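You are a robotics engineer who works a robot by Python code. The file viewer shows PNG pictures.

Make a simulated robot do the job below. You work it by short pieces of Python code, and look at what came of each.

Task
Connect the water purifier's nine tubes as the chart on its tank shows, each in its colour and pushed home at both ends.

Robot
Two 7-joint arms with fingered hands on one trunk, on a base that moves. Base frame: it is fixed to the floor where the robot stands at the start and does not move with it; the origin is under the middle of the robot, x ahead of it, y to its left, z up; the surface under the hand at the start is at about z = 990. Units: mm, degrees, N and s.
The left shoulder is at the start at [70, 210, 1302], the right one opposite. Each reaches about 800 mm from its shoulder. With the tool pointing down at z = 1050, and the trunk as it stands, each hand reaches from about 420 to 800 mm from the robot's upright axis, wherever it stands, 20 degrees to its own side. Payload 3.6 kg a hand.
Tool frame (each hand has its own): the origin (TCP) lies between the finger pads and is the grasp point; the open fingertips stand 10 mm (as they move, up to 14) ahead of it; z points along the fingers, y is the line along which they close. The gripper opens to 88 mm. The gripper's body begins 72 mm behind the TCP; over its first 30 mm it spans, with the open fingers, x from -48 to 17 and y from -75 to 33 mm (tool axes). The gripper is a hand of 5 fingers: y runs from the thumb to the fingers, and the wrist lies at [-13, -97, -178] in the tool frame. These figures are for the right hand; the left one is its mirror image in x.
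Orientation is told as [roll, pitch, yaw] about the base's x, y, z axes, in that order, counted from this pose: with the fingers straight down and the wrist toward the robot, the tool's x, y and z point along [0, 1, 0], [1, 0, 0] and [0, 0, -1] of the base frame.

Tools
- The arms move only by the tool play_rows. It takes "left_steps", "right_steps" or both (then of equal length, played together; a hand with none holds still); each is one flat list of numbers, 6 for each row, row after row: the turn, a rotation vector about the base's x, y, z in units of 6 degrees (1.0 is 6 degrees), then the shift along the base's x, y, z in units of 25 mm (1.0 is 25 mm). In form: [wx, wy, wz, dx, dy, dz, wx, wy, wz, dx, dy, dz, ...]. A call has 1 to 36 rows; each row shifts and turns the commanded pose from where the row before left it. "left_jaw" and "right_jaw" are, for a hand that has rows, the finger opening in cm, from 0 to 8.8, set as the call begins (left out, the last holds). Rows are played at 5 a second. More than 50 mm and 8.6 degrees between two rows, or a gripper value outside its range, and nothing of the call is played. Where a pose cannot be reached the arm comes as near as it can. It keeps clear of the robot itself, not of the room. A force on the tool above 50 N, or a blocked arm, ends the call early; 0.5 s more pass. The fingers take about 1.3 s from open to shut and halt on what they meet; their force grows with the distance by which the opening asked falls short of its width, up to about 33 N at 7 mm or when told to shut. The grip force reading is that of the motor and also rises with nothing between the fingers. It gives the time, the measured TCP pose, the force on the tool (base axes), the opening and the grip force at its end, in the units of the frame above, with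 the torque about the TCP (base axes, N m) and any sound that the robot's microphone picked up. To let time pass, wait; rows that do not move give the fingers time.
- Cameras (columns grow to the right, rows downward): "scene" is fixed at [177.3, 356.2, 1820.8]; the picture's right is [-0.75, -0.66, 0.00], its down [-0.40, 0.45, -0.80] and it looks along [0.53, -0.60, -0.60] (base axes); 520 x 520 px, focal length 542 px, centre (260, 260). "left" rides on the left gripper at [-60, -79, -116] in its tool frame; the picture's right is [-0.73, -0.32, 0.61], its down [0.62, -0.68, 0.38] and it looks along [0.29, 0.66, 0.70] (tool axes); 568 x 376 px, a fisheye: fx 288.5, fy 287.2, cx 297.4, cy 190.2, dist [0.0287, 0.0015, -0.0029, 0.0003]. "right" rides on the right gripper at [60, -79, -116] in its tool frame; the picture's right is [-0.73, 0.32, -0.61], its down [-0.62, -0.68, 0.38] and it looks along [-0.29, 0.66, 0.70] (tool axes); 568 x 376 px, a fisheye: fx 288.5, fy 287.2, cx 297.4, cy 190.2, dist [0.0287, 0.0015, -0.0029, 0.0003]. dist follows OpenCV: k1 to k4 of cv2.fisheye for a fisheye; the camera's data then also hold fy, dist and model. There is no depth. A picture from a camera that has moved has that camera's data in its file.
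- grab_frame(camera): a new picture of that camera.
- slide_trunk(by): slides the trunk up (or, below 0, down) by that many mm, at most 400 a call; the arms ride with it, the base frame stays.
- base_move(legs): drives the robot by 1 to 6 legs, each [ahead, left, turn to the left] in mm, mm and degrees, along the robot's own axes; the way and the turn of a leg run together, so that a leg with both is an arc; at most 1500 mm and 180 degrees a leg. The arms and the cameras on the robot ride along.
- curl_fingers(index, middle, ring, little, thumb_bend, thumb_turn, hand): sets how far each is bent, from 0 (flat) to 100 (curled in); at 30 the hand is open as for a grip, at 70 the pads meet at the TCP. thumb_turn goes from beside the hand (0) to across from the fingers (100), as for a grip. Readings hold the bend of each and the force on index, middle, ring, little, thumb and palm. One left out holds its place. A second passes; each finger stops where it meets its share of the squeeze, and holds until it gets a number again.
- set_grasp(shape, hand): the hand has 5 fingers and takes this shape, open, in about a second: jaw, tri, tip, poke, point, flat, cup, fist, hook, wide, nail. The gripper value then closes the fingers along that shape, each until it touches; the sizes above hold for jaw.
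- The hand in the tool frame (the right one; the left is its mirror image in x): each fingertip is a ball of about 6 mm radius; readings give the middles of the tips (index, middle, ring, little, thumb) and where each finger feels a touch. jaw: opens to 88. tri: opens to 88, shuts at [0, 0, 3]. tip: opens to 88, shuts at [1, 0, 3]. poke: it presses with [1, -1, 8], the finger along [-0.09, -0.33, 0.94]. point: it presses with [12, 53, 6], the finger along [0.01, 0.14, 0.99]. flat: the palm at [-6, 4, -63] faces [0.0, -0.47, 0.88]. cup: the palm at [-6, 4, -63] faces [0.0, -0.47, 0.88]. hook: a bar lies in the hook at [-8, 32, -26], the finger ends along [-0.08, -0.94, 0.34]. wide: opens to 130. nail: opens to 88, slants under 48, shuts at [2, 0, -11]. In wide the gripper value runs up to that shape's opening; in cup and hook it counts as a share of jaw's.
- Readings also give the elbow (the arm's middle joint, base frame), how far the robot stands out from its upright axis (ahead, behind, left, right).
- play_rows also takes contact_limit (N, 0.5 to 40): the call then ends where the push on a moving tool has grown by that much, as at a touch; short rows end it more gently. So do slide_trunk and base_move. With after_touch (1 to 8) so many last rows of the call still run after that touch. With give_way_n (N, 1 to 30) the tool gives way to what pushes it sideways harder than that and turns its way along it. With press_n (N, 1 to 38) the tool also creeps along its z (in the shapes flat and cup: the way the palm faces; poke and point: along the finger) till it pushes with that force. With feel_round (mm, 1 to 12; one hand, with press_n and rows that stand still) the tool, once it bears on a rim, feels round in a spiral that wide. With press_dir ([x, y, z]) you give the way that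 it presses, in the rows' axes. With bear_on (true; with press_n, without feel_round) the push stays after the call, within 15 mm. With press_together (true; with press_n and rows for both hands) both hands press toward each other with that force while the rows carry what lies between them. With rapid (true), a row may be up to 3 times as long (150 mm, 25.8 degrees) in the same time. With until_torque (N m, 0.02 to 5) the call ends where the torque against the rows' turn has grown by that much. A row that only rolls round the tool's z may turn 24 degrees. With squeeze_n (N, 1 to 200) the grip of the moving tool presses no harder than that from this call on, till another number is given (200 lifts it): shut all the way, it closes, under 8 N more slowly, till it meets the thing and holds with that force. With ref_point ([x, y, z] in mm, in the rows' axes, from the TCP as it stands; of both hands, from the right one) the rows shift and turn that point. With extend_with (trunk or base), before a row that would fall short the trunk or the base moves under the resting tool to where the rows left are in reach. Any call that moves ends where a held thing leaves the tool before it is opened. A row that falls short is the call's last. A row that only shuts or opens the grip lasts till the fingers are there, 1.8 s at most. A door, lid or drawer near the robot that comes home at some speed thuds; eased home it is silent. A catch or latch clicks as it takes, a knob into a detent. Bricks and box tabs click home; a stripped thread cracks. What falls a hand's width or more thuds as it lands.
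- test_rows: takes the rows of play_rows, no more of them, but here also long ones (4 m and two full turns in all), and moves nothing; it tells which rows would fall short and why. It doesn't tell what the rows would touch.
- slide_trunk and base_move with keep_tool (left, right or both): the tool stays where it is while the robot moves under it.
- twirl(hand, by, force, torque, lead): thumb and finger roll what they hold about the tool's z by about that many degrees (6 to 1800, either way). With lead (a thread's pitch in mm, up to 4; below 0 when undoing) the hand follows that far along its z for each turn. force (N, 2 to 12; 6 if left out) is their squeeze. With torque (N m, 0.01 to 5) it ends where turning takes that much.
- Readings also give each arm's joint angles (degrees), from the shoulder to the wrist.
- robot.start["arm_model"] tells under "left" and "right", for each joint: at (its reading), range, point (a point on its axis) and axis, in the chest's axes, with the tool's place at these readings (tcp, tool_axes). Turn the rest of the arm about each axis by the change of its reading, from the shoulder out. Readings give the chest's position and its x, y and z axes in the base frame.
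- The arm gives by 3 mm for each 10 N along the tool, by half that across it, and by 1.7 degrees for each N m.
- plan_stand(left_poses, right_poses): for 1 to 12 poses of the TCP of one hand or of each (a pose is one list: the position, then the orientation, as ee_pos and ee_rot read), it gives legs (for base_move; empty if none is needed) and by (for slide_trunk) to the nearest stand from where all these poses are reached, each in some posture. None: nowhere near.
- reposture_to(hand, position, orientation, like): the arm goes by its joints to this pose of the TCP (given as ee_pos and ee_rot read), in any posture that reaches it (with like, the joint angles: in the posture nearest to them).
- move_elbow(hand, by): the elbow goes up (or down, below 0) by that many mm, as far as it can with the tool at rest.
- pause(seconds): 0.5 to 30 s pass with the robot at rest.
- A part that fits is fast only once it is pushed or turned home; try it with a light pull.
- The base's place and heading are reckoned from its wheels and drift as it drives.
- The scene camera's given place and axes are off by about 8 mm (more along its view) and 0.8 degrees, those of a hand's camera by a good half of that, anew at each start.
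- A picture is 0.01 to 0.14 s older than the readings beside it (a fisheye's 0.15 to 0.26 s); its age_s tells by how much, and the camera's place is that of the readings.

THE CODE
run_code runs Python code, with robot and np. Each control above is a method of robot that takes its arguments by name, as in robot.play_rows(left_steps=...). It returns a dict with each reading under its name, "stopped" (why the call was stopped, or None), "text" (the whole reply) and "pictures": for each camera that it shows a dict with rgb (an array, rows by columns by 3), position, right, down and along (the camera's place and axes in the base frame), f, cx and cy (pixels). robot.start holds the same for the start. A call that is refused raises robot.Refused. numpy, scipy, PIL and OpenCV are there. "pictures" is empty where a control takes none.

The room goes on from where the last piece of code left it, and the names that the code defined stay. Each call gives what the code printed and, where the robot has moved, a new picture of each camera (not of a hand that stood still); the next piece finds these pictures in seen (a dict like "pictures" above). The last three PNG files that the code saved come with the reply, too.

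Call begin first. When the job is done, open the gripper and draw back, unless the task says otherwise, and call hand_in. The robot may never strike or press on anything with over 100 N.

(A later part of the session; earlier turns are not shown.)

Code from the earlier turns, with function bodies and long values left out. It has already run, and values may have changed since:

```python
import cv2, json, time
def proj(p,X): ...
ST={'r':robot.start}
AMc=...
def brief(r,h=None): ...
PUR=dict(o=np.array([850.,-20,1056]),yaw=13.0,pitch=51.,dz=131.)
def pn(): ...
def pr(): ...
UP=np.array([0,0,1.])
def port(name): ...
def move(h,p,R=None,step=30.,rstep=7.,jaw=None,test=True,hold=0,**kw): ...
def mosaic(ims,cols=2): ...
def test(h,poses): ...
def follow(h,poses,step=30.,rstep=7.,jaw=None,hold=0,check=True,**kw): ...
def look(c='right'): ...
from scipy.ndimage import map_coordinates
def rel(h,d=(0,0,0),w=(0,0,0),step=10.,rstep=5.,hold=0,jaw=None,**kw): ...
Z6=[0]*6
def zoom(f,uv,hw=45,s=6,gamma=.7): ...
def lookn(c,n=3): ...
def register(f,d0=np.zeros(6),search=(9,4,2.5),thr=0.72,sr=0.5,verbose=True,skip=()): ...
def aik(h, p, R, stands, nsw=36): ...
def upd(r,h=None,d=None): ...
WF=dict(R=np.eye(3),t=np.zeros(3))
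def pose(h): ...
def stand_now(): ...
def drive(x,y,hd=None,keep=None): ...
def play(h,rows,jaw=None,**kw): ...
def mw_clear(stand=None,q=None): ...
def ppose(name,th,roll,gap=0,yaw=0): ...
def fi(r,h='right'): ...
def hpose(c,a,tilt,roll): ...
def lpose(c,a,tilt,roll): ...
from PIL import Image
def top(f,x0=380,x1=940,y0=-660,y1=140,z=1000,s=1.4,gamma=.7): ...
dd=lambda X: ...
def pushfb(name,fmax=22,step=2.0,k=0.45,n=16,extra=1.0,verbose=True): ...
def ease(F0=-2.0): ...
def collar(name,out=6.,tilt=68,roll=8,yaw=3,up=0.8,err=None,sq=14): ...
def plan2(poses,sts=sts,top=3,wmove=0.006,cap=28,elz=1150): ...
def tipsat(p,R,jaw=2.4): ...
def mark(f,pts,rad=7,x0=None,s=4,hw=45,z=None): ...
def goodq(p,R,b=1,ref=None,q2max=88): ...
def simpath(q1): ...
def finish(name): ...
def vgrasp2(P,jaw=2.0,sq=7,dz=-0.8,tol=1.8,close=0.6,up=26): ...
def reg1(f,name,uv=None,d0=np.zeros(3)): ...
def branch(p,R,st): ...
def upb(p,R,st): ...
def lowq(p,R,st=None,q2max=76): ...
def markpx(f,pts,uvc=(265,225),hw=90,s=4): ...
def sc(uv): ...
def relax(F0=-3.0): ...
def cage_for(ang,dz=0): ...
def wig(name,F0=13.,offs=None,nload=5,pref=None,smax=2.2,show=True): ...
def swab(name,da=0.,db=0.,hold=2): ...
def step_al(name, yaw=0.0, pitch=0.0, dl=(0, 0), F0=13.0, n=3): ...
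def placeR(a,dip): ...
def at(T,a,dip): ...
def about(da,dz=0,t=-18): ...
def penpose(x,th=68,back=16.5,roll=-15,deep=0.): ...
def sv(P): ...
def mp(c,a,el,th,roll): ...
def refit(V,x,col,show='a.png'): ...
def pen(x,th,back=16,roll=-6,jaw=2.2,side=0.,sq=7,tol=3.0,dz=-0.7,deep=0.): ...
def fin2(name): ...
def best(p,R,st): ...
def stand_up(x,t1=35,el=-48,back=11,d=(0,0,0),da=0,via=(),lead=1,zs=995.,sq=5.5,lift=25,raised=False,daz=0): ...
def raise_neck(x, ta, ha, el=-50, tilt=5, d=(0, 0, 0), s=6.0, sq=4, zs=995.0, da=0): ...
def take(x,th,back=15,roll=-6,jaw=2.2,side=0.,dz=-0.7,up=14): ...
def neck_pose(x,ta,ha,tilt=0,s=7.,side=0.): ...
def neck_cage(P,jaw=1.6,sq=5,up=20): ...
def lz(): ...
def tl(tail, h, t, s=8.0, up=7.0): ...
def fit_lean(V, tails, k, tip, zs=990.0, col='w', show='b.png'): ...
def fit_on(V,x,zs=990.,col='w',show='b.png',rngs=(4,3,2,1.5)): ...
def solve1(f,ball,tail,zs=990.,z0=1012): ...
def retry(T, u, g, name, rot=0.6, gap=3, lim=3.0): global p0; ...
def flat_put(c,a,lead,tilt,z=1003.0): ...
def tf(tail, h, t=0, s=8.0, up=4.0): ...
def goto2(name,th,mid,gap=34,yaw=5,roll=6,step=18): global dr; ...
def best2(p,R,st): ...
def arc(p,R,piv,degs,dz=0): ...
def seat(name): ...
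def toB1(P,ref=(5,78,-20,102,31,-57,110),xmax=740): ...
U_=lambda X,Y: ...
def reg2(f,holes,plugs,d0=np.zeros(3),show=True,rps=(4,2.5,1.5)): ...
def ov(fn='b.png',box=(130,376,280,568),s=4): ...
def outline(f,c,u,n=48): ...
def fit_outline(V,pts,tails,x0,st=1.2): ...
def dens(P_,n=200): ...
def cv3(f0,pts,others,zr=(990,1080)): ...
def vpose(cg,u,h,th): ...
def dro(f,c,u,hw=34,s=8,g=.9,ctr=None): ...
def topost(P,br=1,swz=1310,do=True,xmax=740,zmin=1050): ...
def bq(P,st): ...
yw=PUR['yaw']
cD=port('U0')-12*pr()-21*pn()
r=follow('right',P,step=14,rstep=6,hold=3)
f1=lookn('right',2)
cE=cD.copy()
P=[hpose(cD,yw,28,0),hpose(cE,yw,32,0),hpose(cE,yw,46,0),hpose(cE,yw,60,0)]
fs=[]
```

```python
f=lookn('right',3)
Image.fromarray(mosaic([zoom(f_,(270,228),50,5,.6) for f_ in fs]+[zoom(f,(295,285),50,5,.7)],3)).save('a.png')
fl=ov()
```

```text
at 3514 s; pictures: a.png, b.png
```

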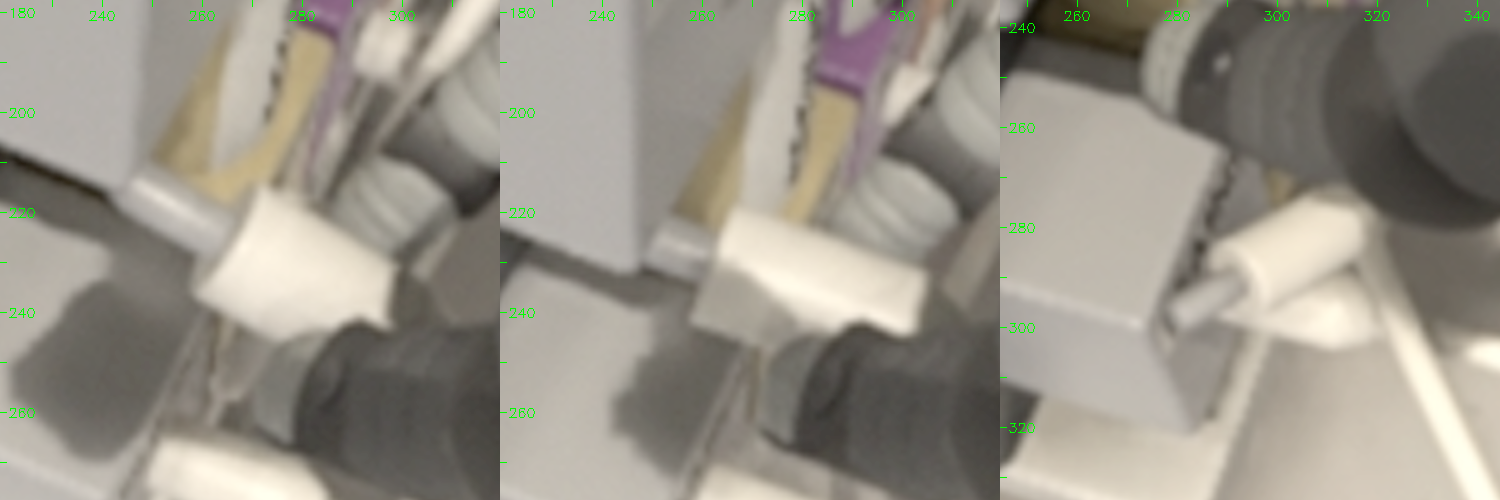

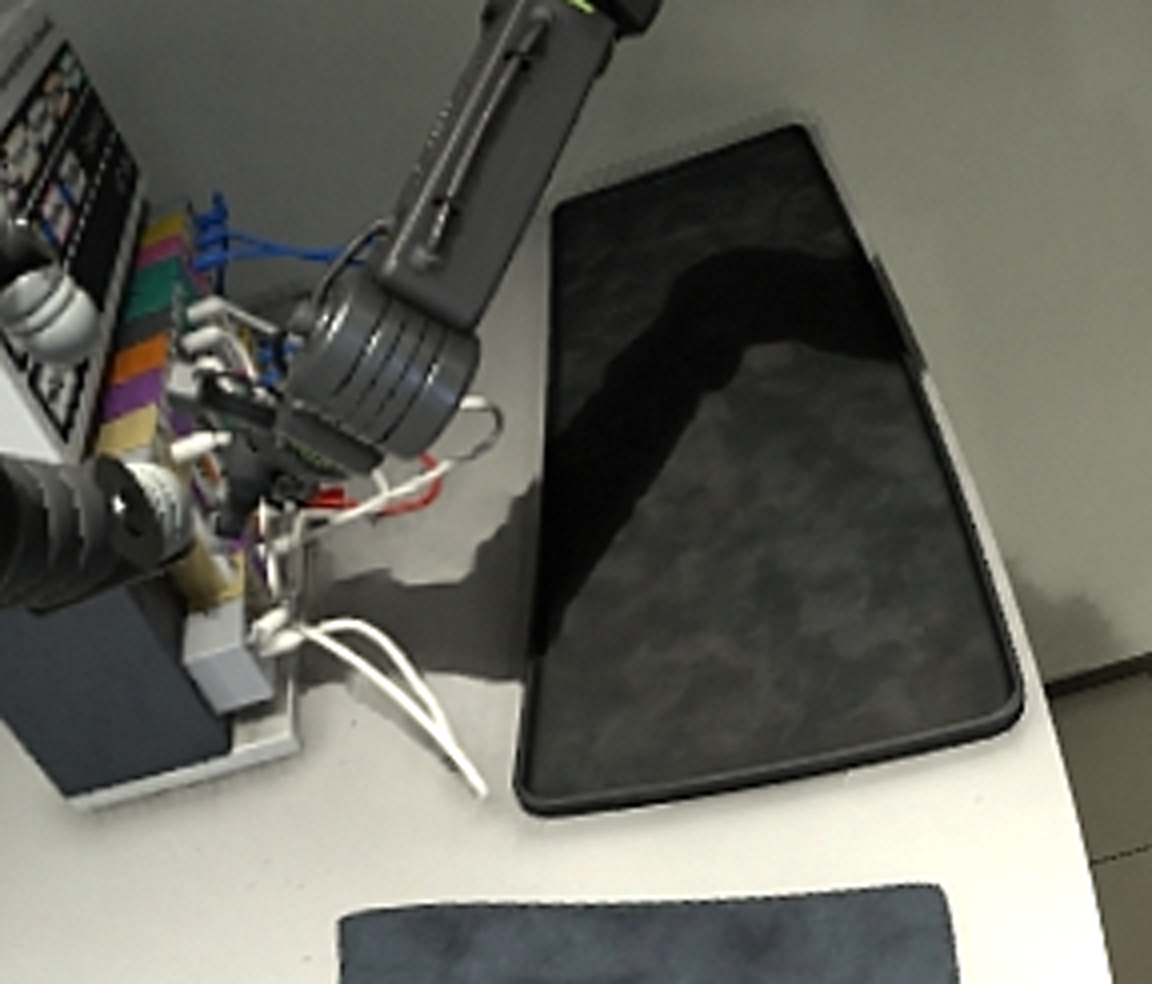

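```python
r=rel('right',-pn()*45+UP*5,step=10,jaw=2.1,squeeze_n=200,hold=2); f0=lookn('right',2)
V=[f,f0]+sv([((745,-30,1130),40,40),((745,-45,1105),75,30)]); brief(ST['r'],'right')
c=np.array([815,-15,1072.])
Image.fromarray(mosaic([zoom(v_,proj(v_,c)[0],45,6,.8) for v_ in V],2)).save('a.png')
```

```text
right pos [729.8, -68.5, 1105.0] rot [29.8, 0.2, -16.9] F [0.0, -0.1, -0.8] open 21.1 grip 0.0 q [109.8, 61.0, -147.6, 90.6, 83.2, -4.5, 63.6] elbow [380.3, -181.7, 1435.4]
stopped None base [164.6, 299.8, -1.8] out [613.0, 267.0, 539.0, 543.0] chest [168.0, 296.7, 1404.6]
at 3521 s; pictures: scene, right, a.png
```

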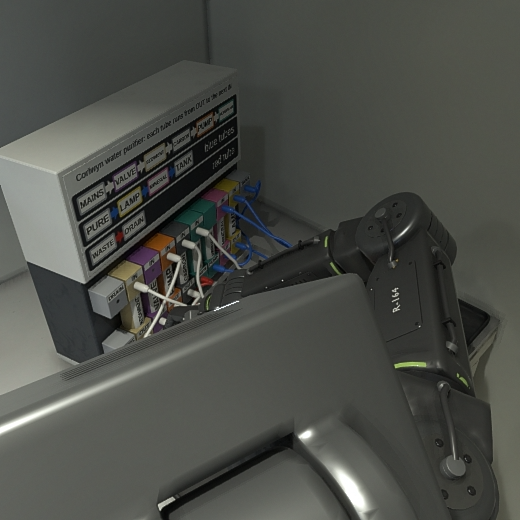

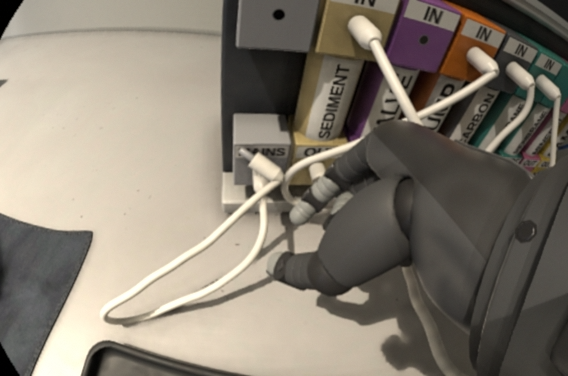

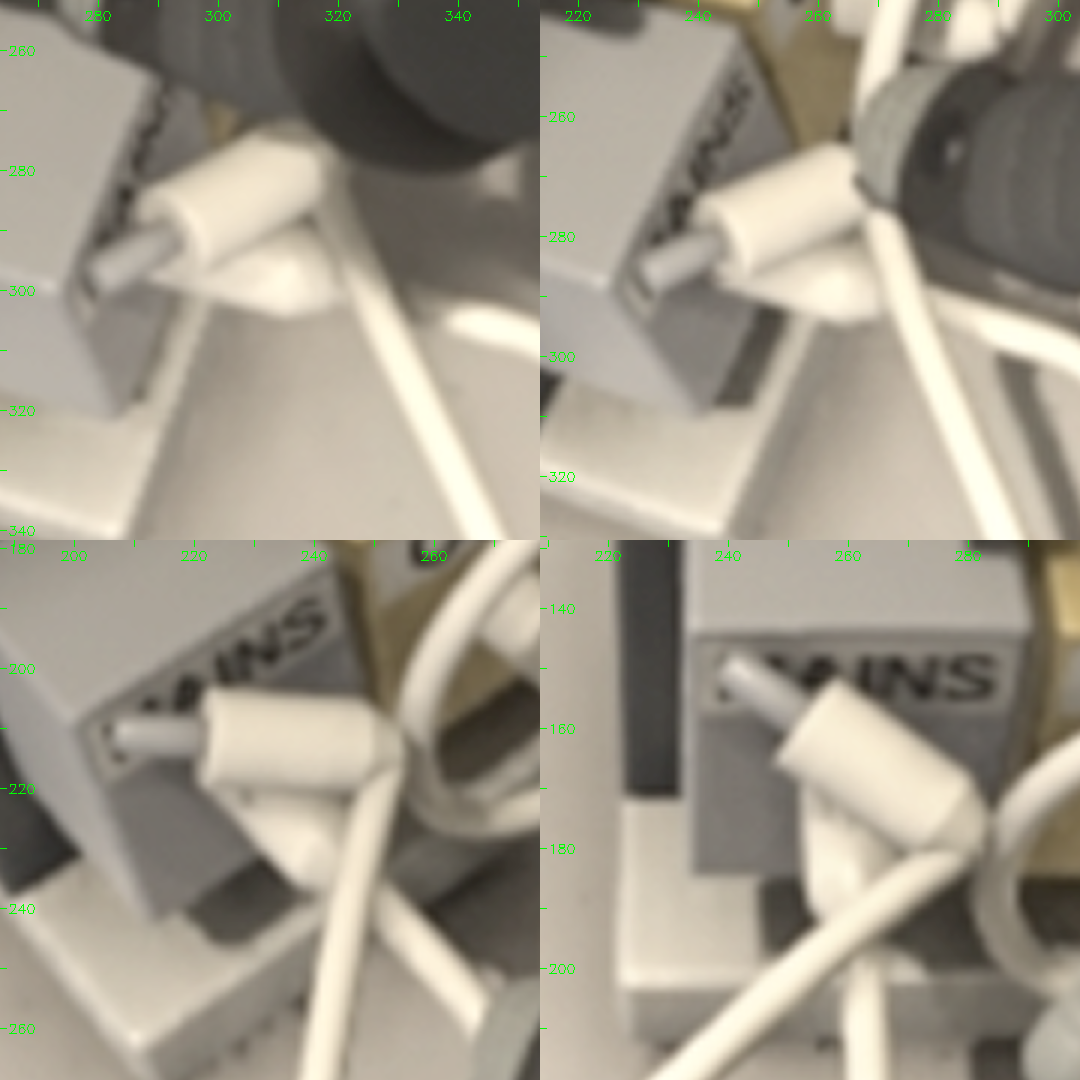

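```python
V4=sv([((715,10,1115),30,25)])
V=V+V4
r=follow('right',[hpose((660,-30,1150),60,20,0)],hold=1); 
fl=lookn('left',3)
Image.fromarray(mosaic([cv2.resize(v_['rgb'],None,fx=1.6,fy=1.6,interpolation=cv2.INTER_CUBIC) for v_ in (V[3],V[4])],1)).save('a.png')
def ridge(f,P_,w=5):
    g=cv2.GaussianBlur(f['rgb'].astype(np.float32).mean(2),(0,0),1.0); D=dens(P_,40); t=np.gradient(D,axis=0); t/=np.linalg.norm(t,axis=1)[:,None]; n=np.c_[-t[:,1],t[:,0]]; s=np.arange(-w,w+.1,.25); out=[]
    for p,nn in zip(D,n):
        q=p+s[:,None]*nn; v_=map_coordinates(g,[q[:,1],q[:,0]],order=1,mode='nearest'); ww=np.maximum(v_-(v_.max()-0.4*(v_.max()-v_.min())),0); out.append(p+nn*(ww@s)/ww.sum())
    return np.array(out)
```

```text
at 3526 s; pictures: scene, right, a.png
```

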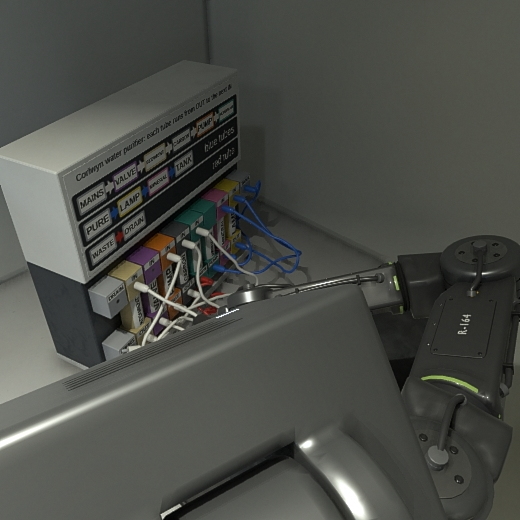

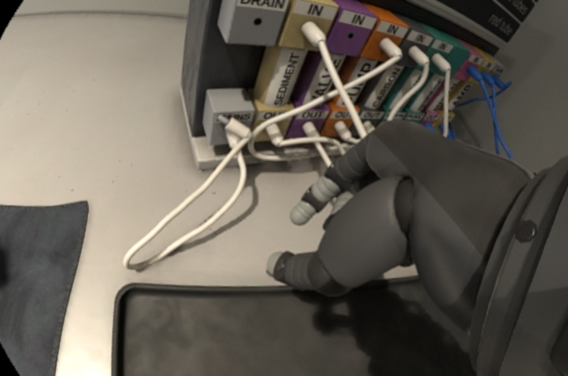

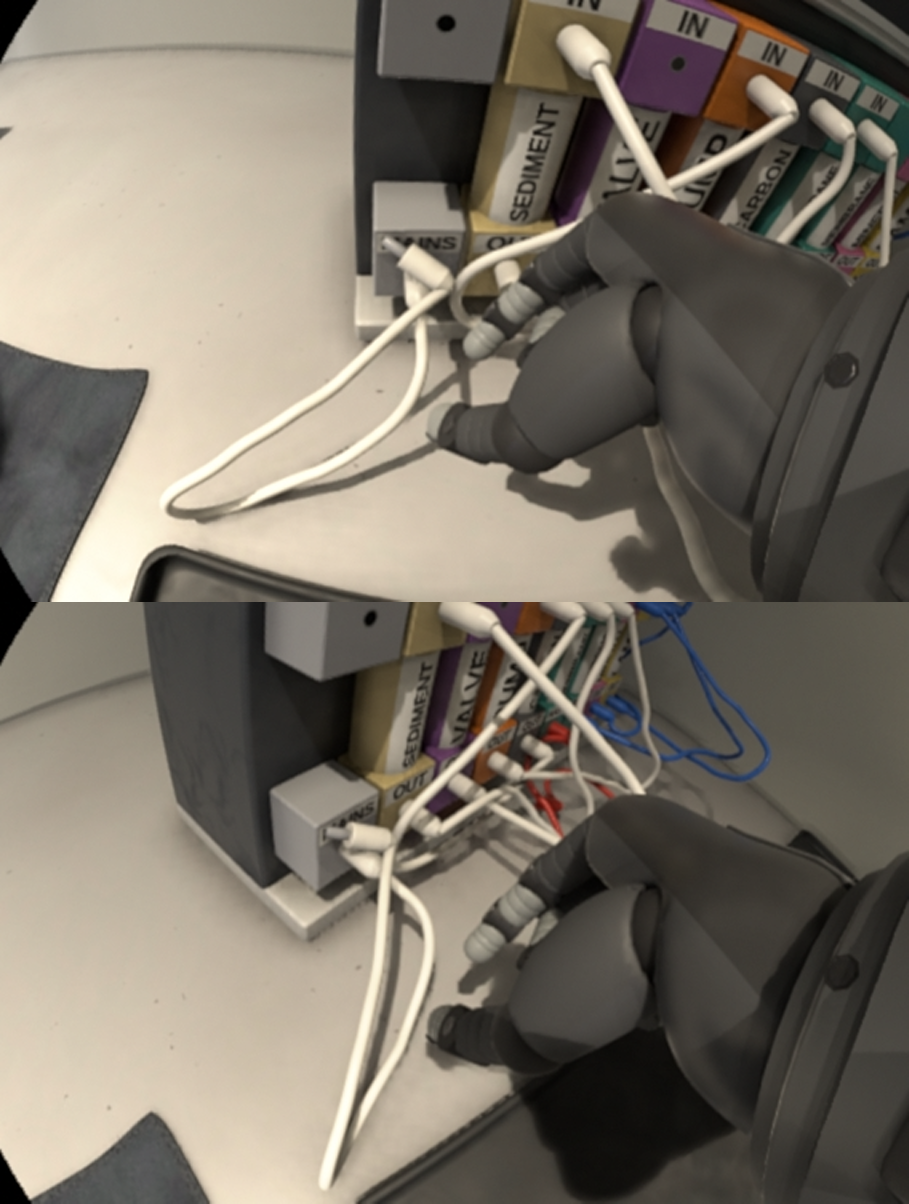

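```python
A3=ridge(V[3],np.array([(440,296),(405,320),(365,355),(325,392),(280,420),(235,450),(195,478),(172,495)])/1.6,4)
A4=ridge(V[4],np.array([(388,250),(384,300),(379,360),(368,420),(352,480),(338,540),(328,580)])/1.6,4)
S2=cv3(V[3],A3[::4],[(V[4],A4)],zr=(990,1100))
print(V[3]['position'].round(),V[4]['position'].round())
B3=ridge(V[3],np.array([(421,330),(420,370),(408,405),(375,435),(330,468),(280,488),(240,503)])/1.6,4)
B4=ridge(V[4],np.array([(400,288),(422,315),(429,350),(420,395),(402,445),(378,490),(360,525)])/1.6,4)
S1=cv3(V[3],B3[::6],[(V[4],B4)],zr=(985,1100))
```

```text
[ 813.8  -30.6 1067. ] 0.2
[ 800.4  -19.1 1064.8] 0.2
[ 787.    -9.2 1061.8] 0.1
[ 774.7    0.2 1057.8] 0.3
[ 763.1    9.6 1053.2] 0.1
[ 752.3   20.4 1050.8] 0.0
[ 741.5   31.3 1048.5] 0.1
[ 731.1   42.8 1046. ] 0.0
[ 720.4   54.7 1041. ] 0.0
[ 709.5   67.6 1036.2] 0.0
[ 664.  -32. 1236.] [ 676.   83. 1246.]
[ 793.2  -24.9 1062.2] 1.4
[ 773.9  -27.2 1056.5] 0.0
[ 760.6  -21.8 1044. ] 0.2
[ 749.    -9.3 1031.5] 0.3
[ 738.1    6.4 1020. ] 0.2
[ 728.2   24.5 1012.2] 0.1
[ 718.3   45.4 1001.5] 0.0
at 3526 s; pictures: none, as the robot has not moved
```

```python
r=follow('right',[hpose((620,-110,1140),100,10,0),hpose((590,-170,1110),140,5,0)],hold=1); brief(r,'right')
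if r['right_joint angles'][0]>85: r=upd(robot.move_elbow(hand='right',by=-70)); brief(r,'right')
cL=np.array([741.5,31.3,1047.0])
LP=[lpose((660,200,1300),-60,35,0),lpose(cL+UP*70,-46,37,0),lpose(cL,-46,37,0),lpose((725,45,1075),-75,33,0),lpose((690,55,1065),-110,30,0),lpose((672,55,1040),-135,28,0)]
print(test('left',LP)); brief(r,'left')
for PP in LP:
    q,M,el=aik('left',*PP,[stand_now()],48); j=np.unravel_index(M[0].argmax(),M[0].shape); print(M[0][j].round(),q[0][j].round(),el[0][j[0]].round())
```

```text
right pos [570.8, -187.0, 1114.8] rot [5.3, -0.5, 48.0] F [-0.1, 0.3, -0.3] open 21.1 grip 0.0 q [91.8, 88.0, -112.4, 84.2, 132.4, -56.2, -71.5] elbow [256.4, -221.6, 1393.0]
stopped None base [164.6, 299.8, -1.8] out [479.0, 267.0, 538.0, 627.0] chest [167.3, 296.2, 1400.8]
right pos [570.9, -188.4, 1113.0] rot [5.4, -0.5, 47.9] F [0.3, 0.2, 0.6] open 21.1 grip 0.1 q [-4.2, 76.7, -0.9, 84.0, 113.0, -68.2, -62.8] elbow [243.7, -215.1, 1327.7]
stopped None base [164.6, 299.9, -1.9] out [479.0, 267.0, 537.0, 625.0] chest [166.9, 295.8, 1401.0]
TEST: left hand would fall short: row 18, 19, 20 (row 18: joint 2, 6 at its end (1 is at the shoulder); short by 43.0 mm and 2.0 degrees; another posture of the arm reaches the last pose; with extend_with the robot looks for a place from which the rows are in reach)
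False
left pos [584.7, 352.7, 1466.1] rot [-17.2, -33.4, -65.9] F [0.2, 0.5, 0.0] open 18.8 grip 0.1 q [94.1, 61.1, -65.2, 116.8, 131.0, -45.8, -9.5] elbow [419.1, 758.9, 1428.9]
stopped None base [164.6, 299.9, -1.9] out [479.0, 267.0, 537.0, 625.0] chest [166.9, 295.8, 1401.0]
23.0 [ 134.   -0. -122.  110. -110.   57.  -18.] [ 467.  489. 1602.]
-99.0 [  76.  -50. -175.   11.  -72.   55.  -42.] [ 416.  278. 1326.]
-99.0 [ 67. -49. 179.  11. -77.  51. -35.] [ 410.  286. 1294.]
4.0 [  64.  -19.  -91.   50. -158.   55.  -64.] [ 487.  387. 1279.]
14.0 [  67.   -9.  -93.   58. -130.   35. -108.] [ 509.  440. 1281.]
9.0 [ 64. -14. -89.  40.  92. -35.   6.] [ 496.  411. 1275.]
at 3531 s; pictures: scene, right
```

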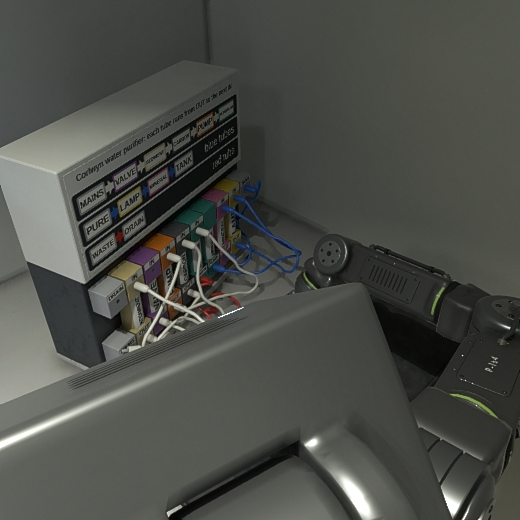

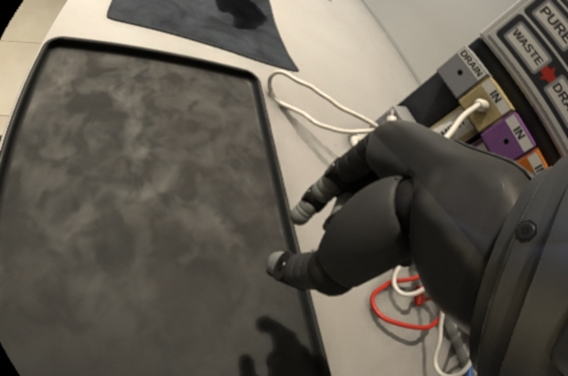

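```python
def bl(P,st,br=1,q2min=-10):
    q,M,el=aik('left',*P,[np.array(st,float)],48); M=M[0,:,br].copy(); q=q[0,:,br]; el=el[0]
    M[(el[:,2]<1130)|(q[:,2]>25)|(q[:,1]<q2min)|(q[:,1]>85)]=-50; j=M.argmax(); return round(M[j]),q[j].round().astype(int).tolist()
RG=mp((590,-18,1015),178,-50,57,0)
for st in ([181,200,0,1390],[181,150,0,1390],[181,100,0,1390],[181,50,0,1390],[181,150,-10,1390],[181,150,0,1350],[181,100,0,1430]):
    print(st,[(bl(PP,st,1)[0],bl(PP,st,0)[0]) for PP in LP[1:]],'R',bq(RG,st)[0],'U2',bq(ppose('U2',60,6,10,5),st)[0])
print(bl(LP[2],[181,100,0,1390]),bl(LP[-1],[181,100,0,1390]),bl(LP[2],[181,100,0,1390],0),bl(LP[-1],[181,100,0,1390],0))
print(AMc['left']['rg'])
```

```text
[181, 200, 0, 1390] [(-4, -4), (-50, -50), (23, 19), (36, 29), (33, 14)] R 33 U2 9
[181, 150, 0, 1390] [(5, 8), (6, 9), (26, 16), (44, 30), (42, 12)] R 37 U2 7
[181, 100, 0, 1390] [(5, 14), (6, 14), (27, 10), (47, 33), (48, 11)] R 40 U2 8
[181, 50, 0, 1390] [(6, 13), (7, 12), (29, 6), (44, 38), (50, 18)] R 39 U2 6
[181, 150, -10, 1390] [(1, 12), (2, 10), (21, 12), (42, 23), (49, 27)] R 34 U2 10
[181, 150, 0, 1350] [(6, 11), (6, 10), (26, 20), (45, 34), (43, 16)] R 34 U2 6
[181, 100, 0, 1430] [(4, 13), (13, 14), (29, 5), (50, 30), (47, 18)] R 40 U2 8
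(6, [80, 3, -116, 86, 28, -75, 165]) (48, [71, 26, -99, 85, 95, -29, 13]) (14, [92, -5, -133, 86, -141, 66, -1]) (11, [94, 15, -136, 85, -1, 9, 134])
[[ -66.  170.]
 [ -23.  147.]
 [-147.  147.]
 [   2.  144.]
 [-164.  164.]
 [ -81.   81.]
 [-172.  172.]]
at 3531 s; pictures: none, as the robot has not moved
```

```python
st=[181,150,0,1400]
for h_ in (-46,-55,-65,-75):
    print(h_,[(t_,bl(lpose(cL,h_,t_,0),st,1,0)[0],bl(lpose(cL,h_,t_,0),st,0,0)[0]) for t_ in (10,20,30,40,50)])
print(bl(lpose(cL,-62,35,0),st,1,0)); print(mw_clear(st))
```

```text
-46 [(10, -50, -50), (20, -50, -50), (30, -50, -50), (40, -50, -50), (50, 9, 4)]
-55 [(10, -50, -50), (20, -50, -50), (30, -50, -50), (40, 13, 3), (50, 19, 4)]
-65 [(10, -50, -50), (20, -50, -50), (30, 20, 14), (40, 21, 5), (50, 28, -3)]
-75 [(10, -50, -50), (20, 19, 19), (30, 27, 15), (40, 31, 2), (50, 37, -15)]
(19, [78, 1, -116, 80, 26, -62, 152])
197.72736554343888
at 3531 s; pictures: none, as the robot has not moved
```

```python
r=drive(180,150,0); brief(r,'right'); brief(r,'left')
r=follow('right',[hpose((620,-120,1150),90,20,0),hpose((670,-20,1150),65,25,0)],hold=3); brief(r,'right')
f=lookn('right',3); g,d,obs=register(f,np.zeros(6),search=(9,4,2.5))
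g2,d2=reg2(f,{o[0]:o[1] for o in obs},{'U1':'w','U3':'w'},d0=d[:3])
```

```text
base [ 176.   147.6    0.2 1399.9] None
right pos [578.0, -345.4, 1113.0] rot [5.2, -0.2, 47.8] F [-0.2, -0.3, 0.3] open 21.1 grip 0.0 q [-4.0, 76.9, -1.2, 84.2, 112.8, -68.1, -62.6] elbow [249.8, -369.2, 1329.7]
stopped None base [168.3, 144.1, -1.7] out [480.0, 267.0, 535.0, 625.0] chest [175.7, 141.9, 1399.9]
left pos [592.7, 196.2, 1465.0] rot [-17.1, -33.3, -66.1] F [-0.6, 0.7, -0.8] open 18.8 grip 0.1 q [94.1, 61.0, -65.2, 116.7, 131.0, -45.8, -9.4] elbow [431.3, 601.1, 1426.8]
stopped None base [168.3, 144.1, -1.7] out [480.0, 267.0, 535.0, 625.0] chest [175.7, 141.9, 1399.9]
right pos [653.9, -36.6, 1153.8] rot [24.8, 0.1, -26.9] F [-0.3, -0.5, 0.2] open 21.1 grip 0.0 q [-62.5, 132.7, 37.7, 130.3, 29.7, -53.6, 143.3] elbow [437.1, -289.5, 1483.1]
stopped None base [168.2, 144.1, -1.7] out [522.0, 267.0, 538.0, 499.0] chest [175.8, 143.1, 1400.4]
reg right [ 0.88  0.99  0.15 -0.08 -0.03  0.06] {'U0': 0.01, 'U2': 0.01}
reg2 [1.   1.13 0.38] cost 1.7 {'U1': 20, 'U3': 19}
at 3537 s; pictures: scene, right, left, c.png
```

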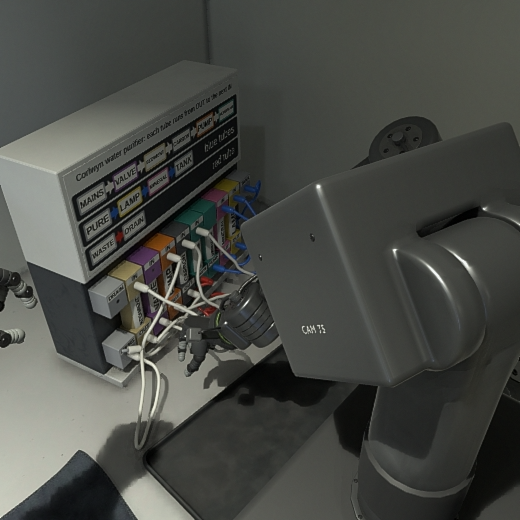

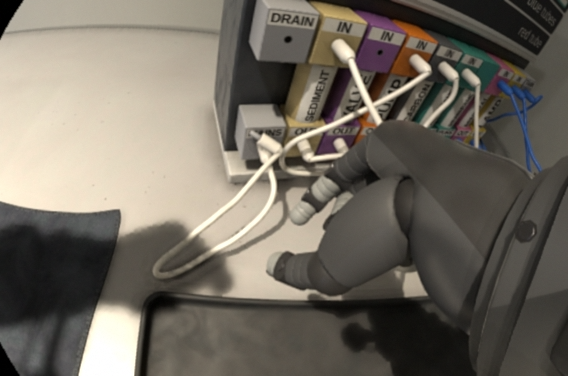

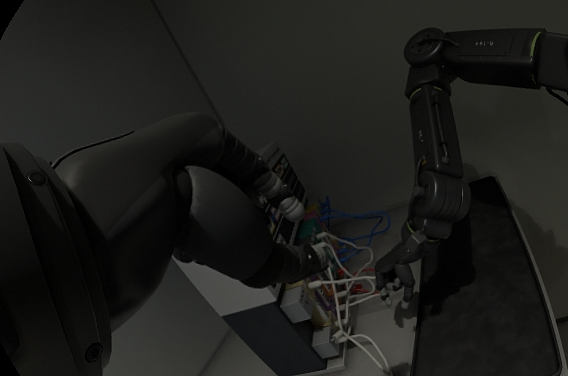

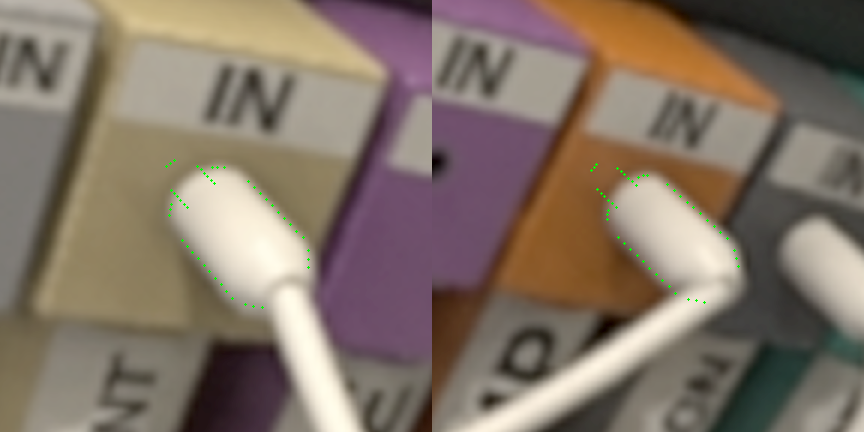

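```python
WF['t']=WF['t']+np.array([0.9,1.0,0])
r=follow('right',[hpose((610,-130,1150),100,10,0)],hold=1); brief(r,'right')
r=topost(hpose((590,-150,1130),150,0,0),swz=1290)
LP=[lpose((660,120,1300),-75,38,0),lpose(cL+UP*80,-62,40,0),lpose(cL,-62,40,0),lpose((725,45,1075),-85,35,0),lpose((690,55,1065),-110,30,0),lpose((672,55,1040),-135,28,0)]
print(test('left',LP))
```

```text
right pos [592.5, -151.2, 1153.4] rot [10.5, -0.1, 8.0] F [0.3, -0.4, 0.1] open 21.1 grip 0.1 q [-29.0, 124.9, -4.3, 129.4, 29.2, -15.1, 98.7] elbow [336.2, -326.3, 1538.8]
stopped None base [168.3, 144.1, -1.7] out [477.0, 267.0, 538.0, 542.0] chest [176.0, 143.3, 1400.1]
q [  2.  69.  -5. 116.  91. -66. -37.] margin 15.0 el [ 280. -344. 1289.] tcp max x 634.0 min z 1130.0 y -221.0 -130.0
right pos [572.2, -168.0, 1133.3] rot [0.2, -0.1, 58.0] F [-0.6, 0.8, 0.0] open 21.1 grip 0.1 q [-0.2, 69.8, -3.9, 117.8, 91.3, -64.9, -36.3] elbow [254.2, -357.2, 1291.9]
stopped None base [168.3, 144.1, -1.7] out [476.0, 267.0, 538.0, 573.0] chest [175.1, 142.9, 1399.9]
True
at 3541 s; pictures: scene, right
```

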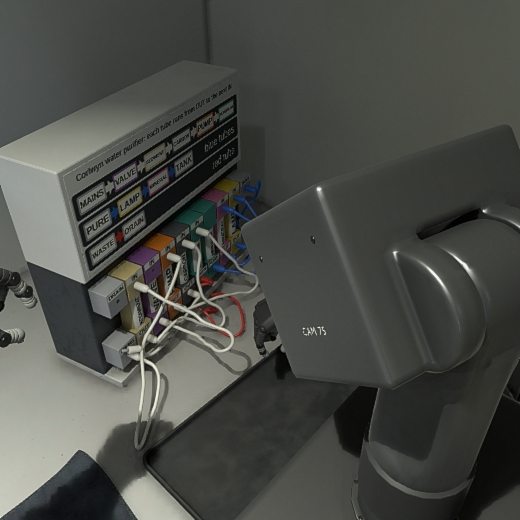

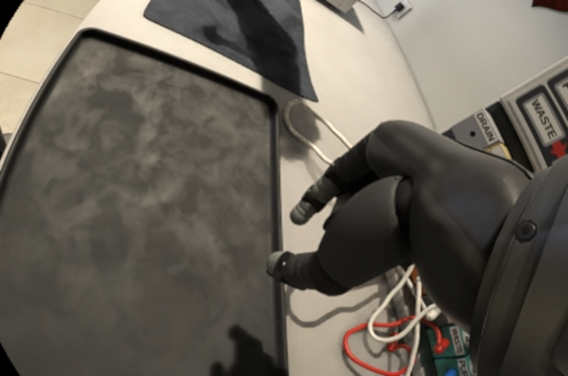

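```python
r=follow('left',LP[:2],step=25,rstep=6,jaw=3.0,squeeze_n=200,hold=2); brief(r,'left'); fa=lookn('left',3)
r=move('left',*lpose(cL+UP*25,-62,40,0),step=8,hold=3); fb=lookn('left',3); print(r['left_fingertips'],r['left_shape'])
def mk(f,X,c,hw=60,s=5,g=.7):
    im=zoom(f,c,hw,s,g); x0_,y0_=int(c[0]-hw),int(c[1]-hw)
    for t in (proj(f,X)-[x0_-.5,y0_-.5])*s-.5: cv2.circle(im,(int(t[0]),int(t[1])),3,(255,0,0),-1)
    return im
Image.fromarray(mosaic([mk(f,S2,proj(f,cL)[0]) for f in (fa,fb)],2)).save('a.png')
```

```text
left pos [728.0, 9.1, 1128.2] rot [-40.0, 0.0, 26.0] F [-0.1, 0.3, 0.4] open 27.9 grip 0.1 q [80.6, 8.9, -104.5, 93.8, 24.3, -69.1, 147.8] elbow [553.5, 361.3, 1338.3]
stopped None base [168.3, 144.1, -1.7] out [593.0, 267.0, 287.0, 575.0] chest [175.1, 142.0, 1396.6]
[[-0.1, 20.8, 3.3], [6.2, -3.1, -39.1], [20.8, -6.2, -46.7], [31.0, -7.3, -52.3], [0.3, -22.9, 3.3]] tip
at 3549 s; pictures: scene, left, a.png
```

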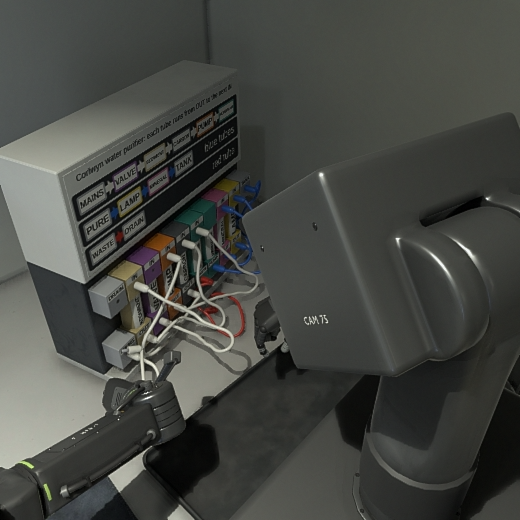

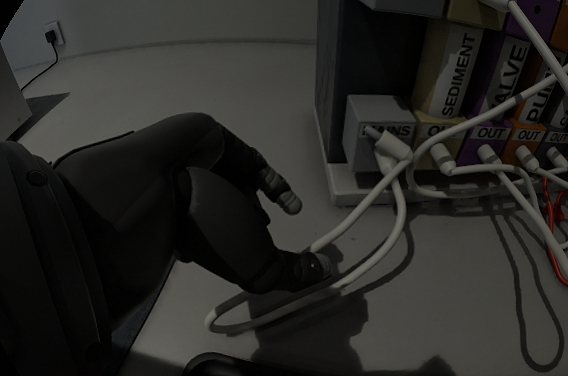

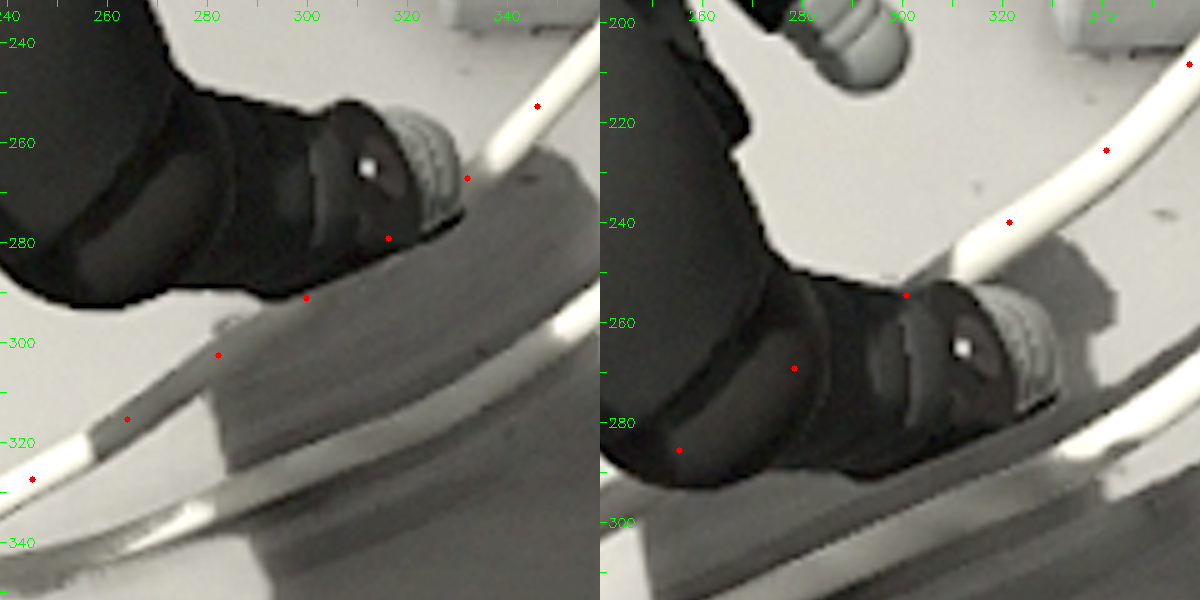

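```python
Image.fromarray(mosaic([mk(f,S2,proj(f,S2[2])[0],hw=70,s=4) for f in (V[0],V[1],V[2])],3)).save('a.png'); print([f['position'].round() for f in (V[0],V[1],V[2],fb)])
```

```text
[array([ 752.,   60., 1286.]), array([ 708.,   51., 1292.]), array([ 668.,   12., 1259.]), array([ 655.,   18., 1196.])]
at 3549 s; pictures: a.png
```

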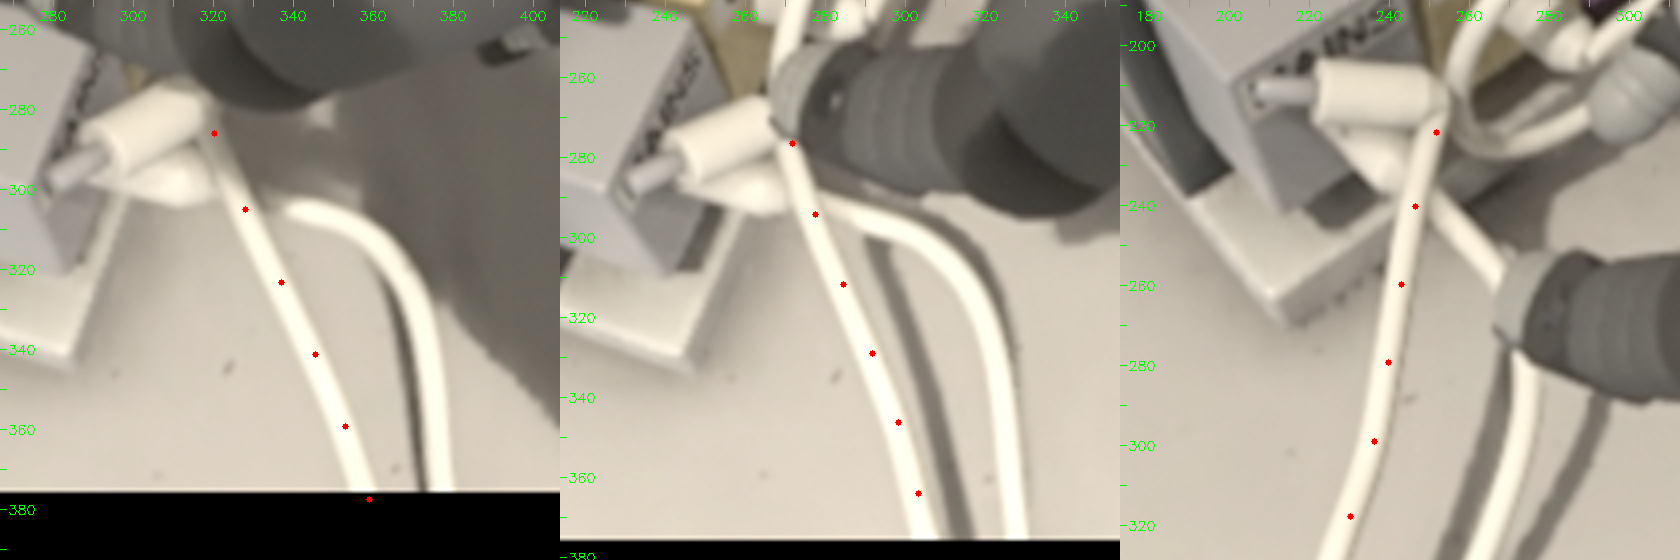

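```python
def fil(r): print('t',round(r['time'],1),'L open',r['left_opening'],'ff',r['left_finger forces'],'tips',[r['left_fingertips'][i] for i in (0,4)],'F',r['left_wrist_force'],'touch',r.get('left_touch'),r['stopped'] or '')
r=move('left',*lpose(cL+UP*0.3,-62,40,0),step=4,hold=2,contact_limit=2); fil(r); f0=lookn('left',2)
r=play('left',[Z6]*9,jaw=0,squeeze_n=5); fil(r); f1=lookn('left',2)
Image.fromarray(mosaic([zoom(f,(335,215),75,4,.7) for f in (f0,f1)],2)).save('a.png')
```

```text
t 3550.7 L open 27.9 ff [0.1, 0.0, 0.0, 0.0, 0.0, 0.0] tips [[-0.1, 20.8, 3.3], [0.3, -22.9, 3.3]] F [-0.6, -0.2, -0.1] touch None 
t 3553.6 L open 0.0 ff [0.0, 0.1, 0.0, 0.0, 0.0, 0.1] tips [[-2.2, 6.6, 4.3], [0.0, -8.0, 3.8]] F [0.3, 0.1, -0.1] touch None
at 3554 s; pictures: scene, left, a.png
```

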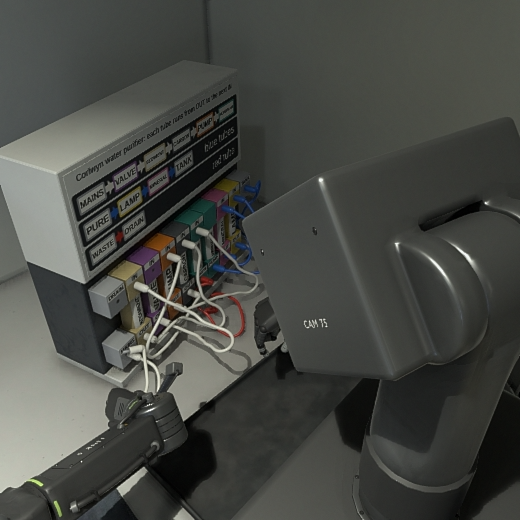

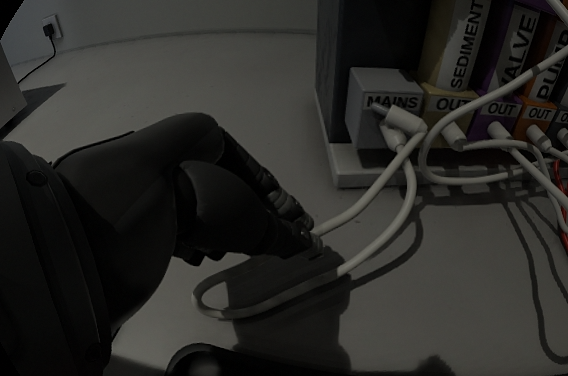

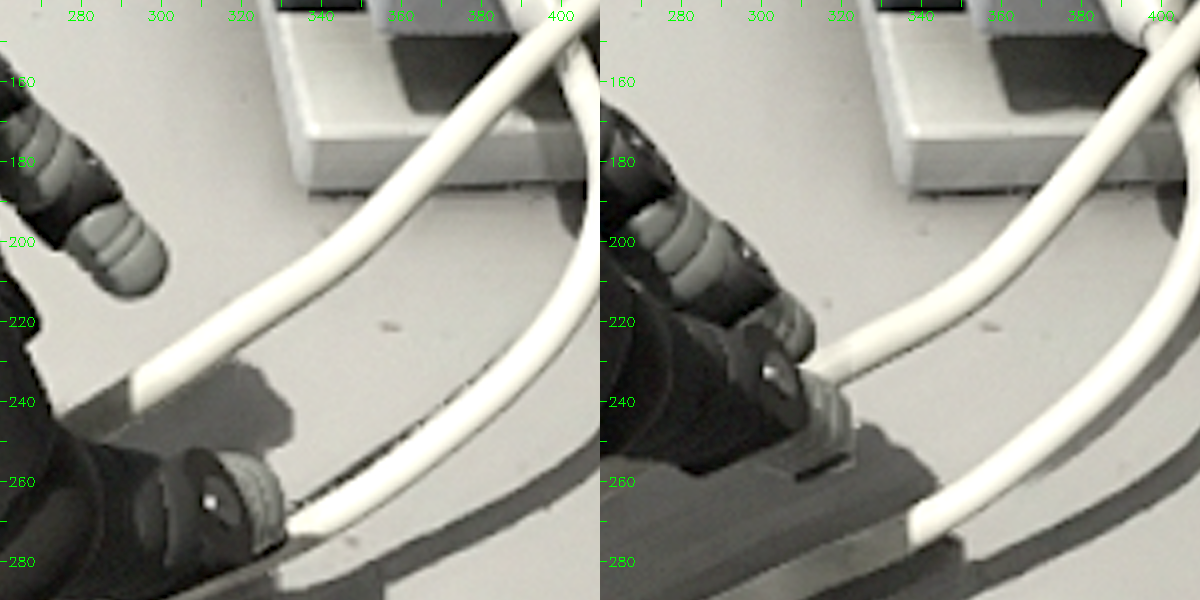

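```python
r=rel('left',(0,0,8),step=3,hold=3); fil(r); f2=lookn('left',2); print(r['left_grasp_force'],r['left_bend'])
p,R=pose('left'); tp=np.array(r['left_fingertips'])
Image.fromarray(mosaic([mk(f,[f['tcp'][0]+f['tcp'][1]@tp[0],f['tcp'][0]+f['tcp'][1]@tp[4]],(315,232),hw=36,s=8) for f in (f1,f2)],2)).save('a.png')
```

```text
t 3554.9 L open 0.0 ff [0.0, 0.0, 0.0, 0.0, 0.0, 0.0] tips [[-2.2, 6.6, 4.3], [0.0, -8.0, 3.8]] F [0.8, -0.2, 0.5] touch None 
4.7 [64.0, 99.0, 100.0, 100.0, 32.0, 100.0]
at 3555 s; pictures: scene, left, a.png
```

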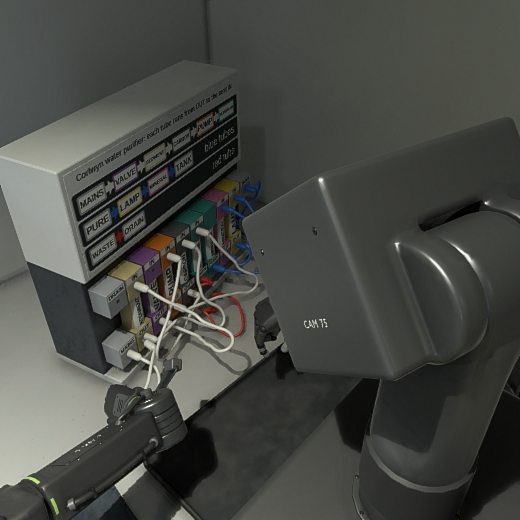

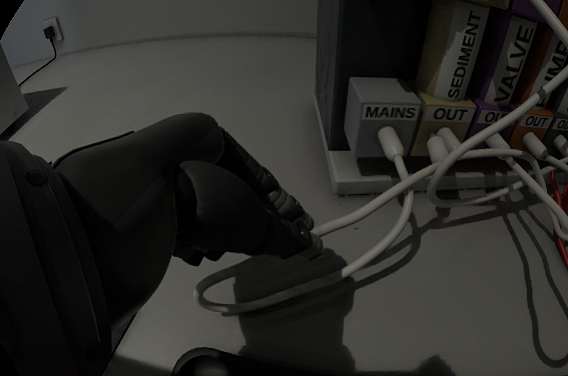

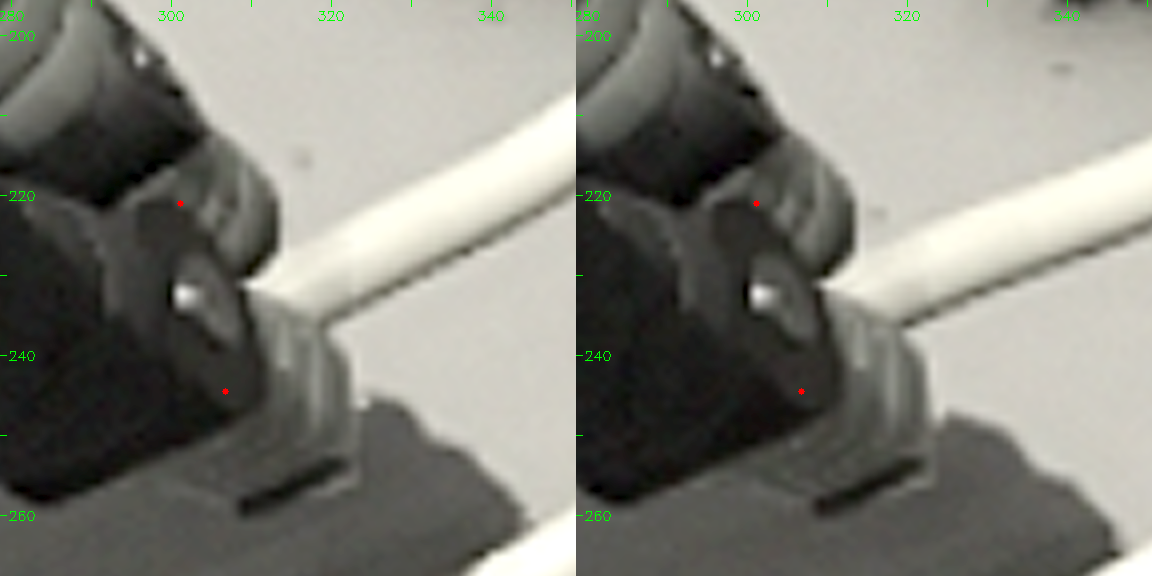

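```python
fr=lookn('right',3); fs=lookn('scene',4)
Image.fromarray(mosaic([zoom(f2,(430,165),50,6,.7),zoom(fs,(147,352),25,12,.7)],2)).save('a.png')
```

```text
at 3555 s; pictures: a.png
```

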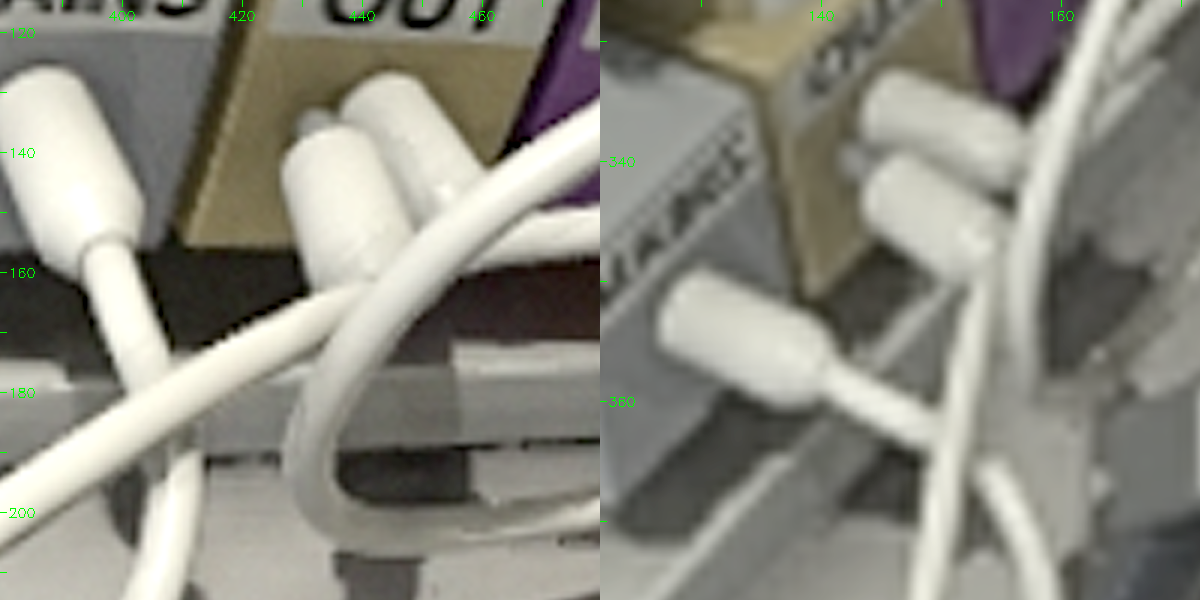

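```python
LP=[lpose((732,46,1072),-62,40,0),lpose((720,62,1098),-64,40,0),lpose((712,66,1112),-72,38,0)]
r=follow('left',LP,step=6,rstep=3,hold=3); fil(r); f2=lookn('left',2); fs=lookn('scene',3)
Image.fromarray(mosaic([zoom(f2,(390,200),100,3,.7),zoom(fs,(150,370),50,6,.7)],2)).save('a.png')
```

```text
t 3558.2 L open 0.0 ff [0.0, 0.0, 0.1, 0.0, 0.0, 0.1] tips [[-2.2, 6.6, 4.3], [0.0, -8.0, 3.8]] F [0.7, 0.3, -0.7] touch None
at 3558 s; pictures: scene, left, a.png
```

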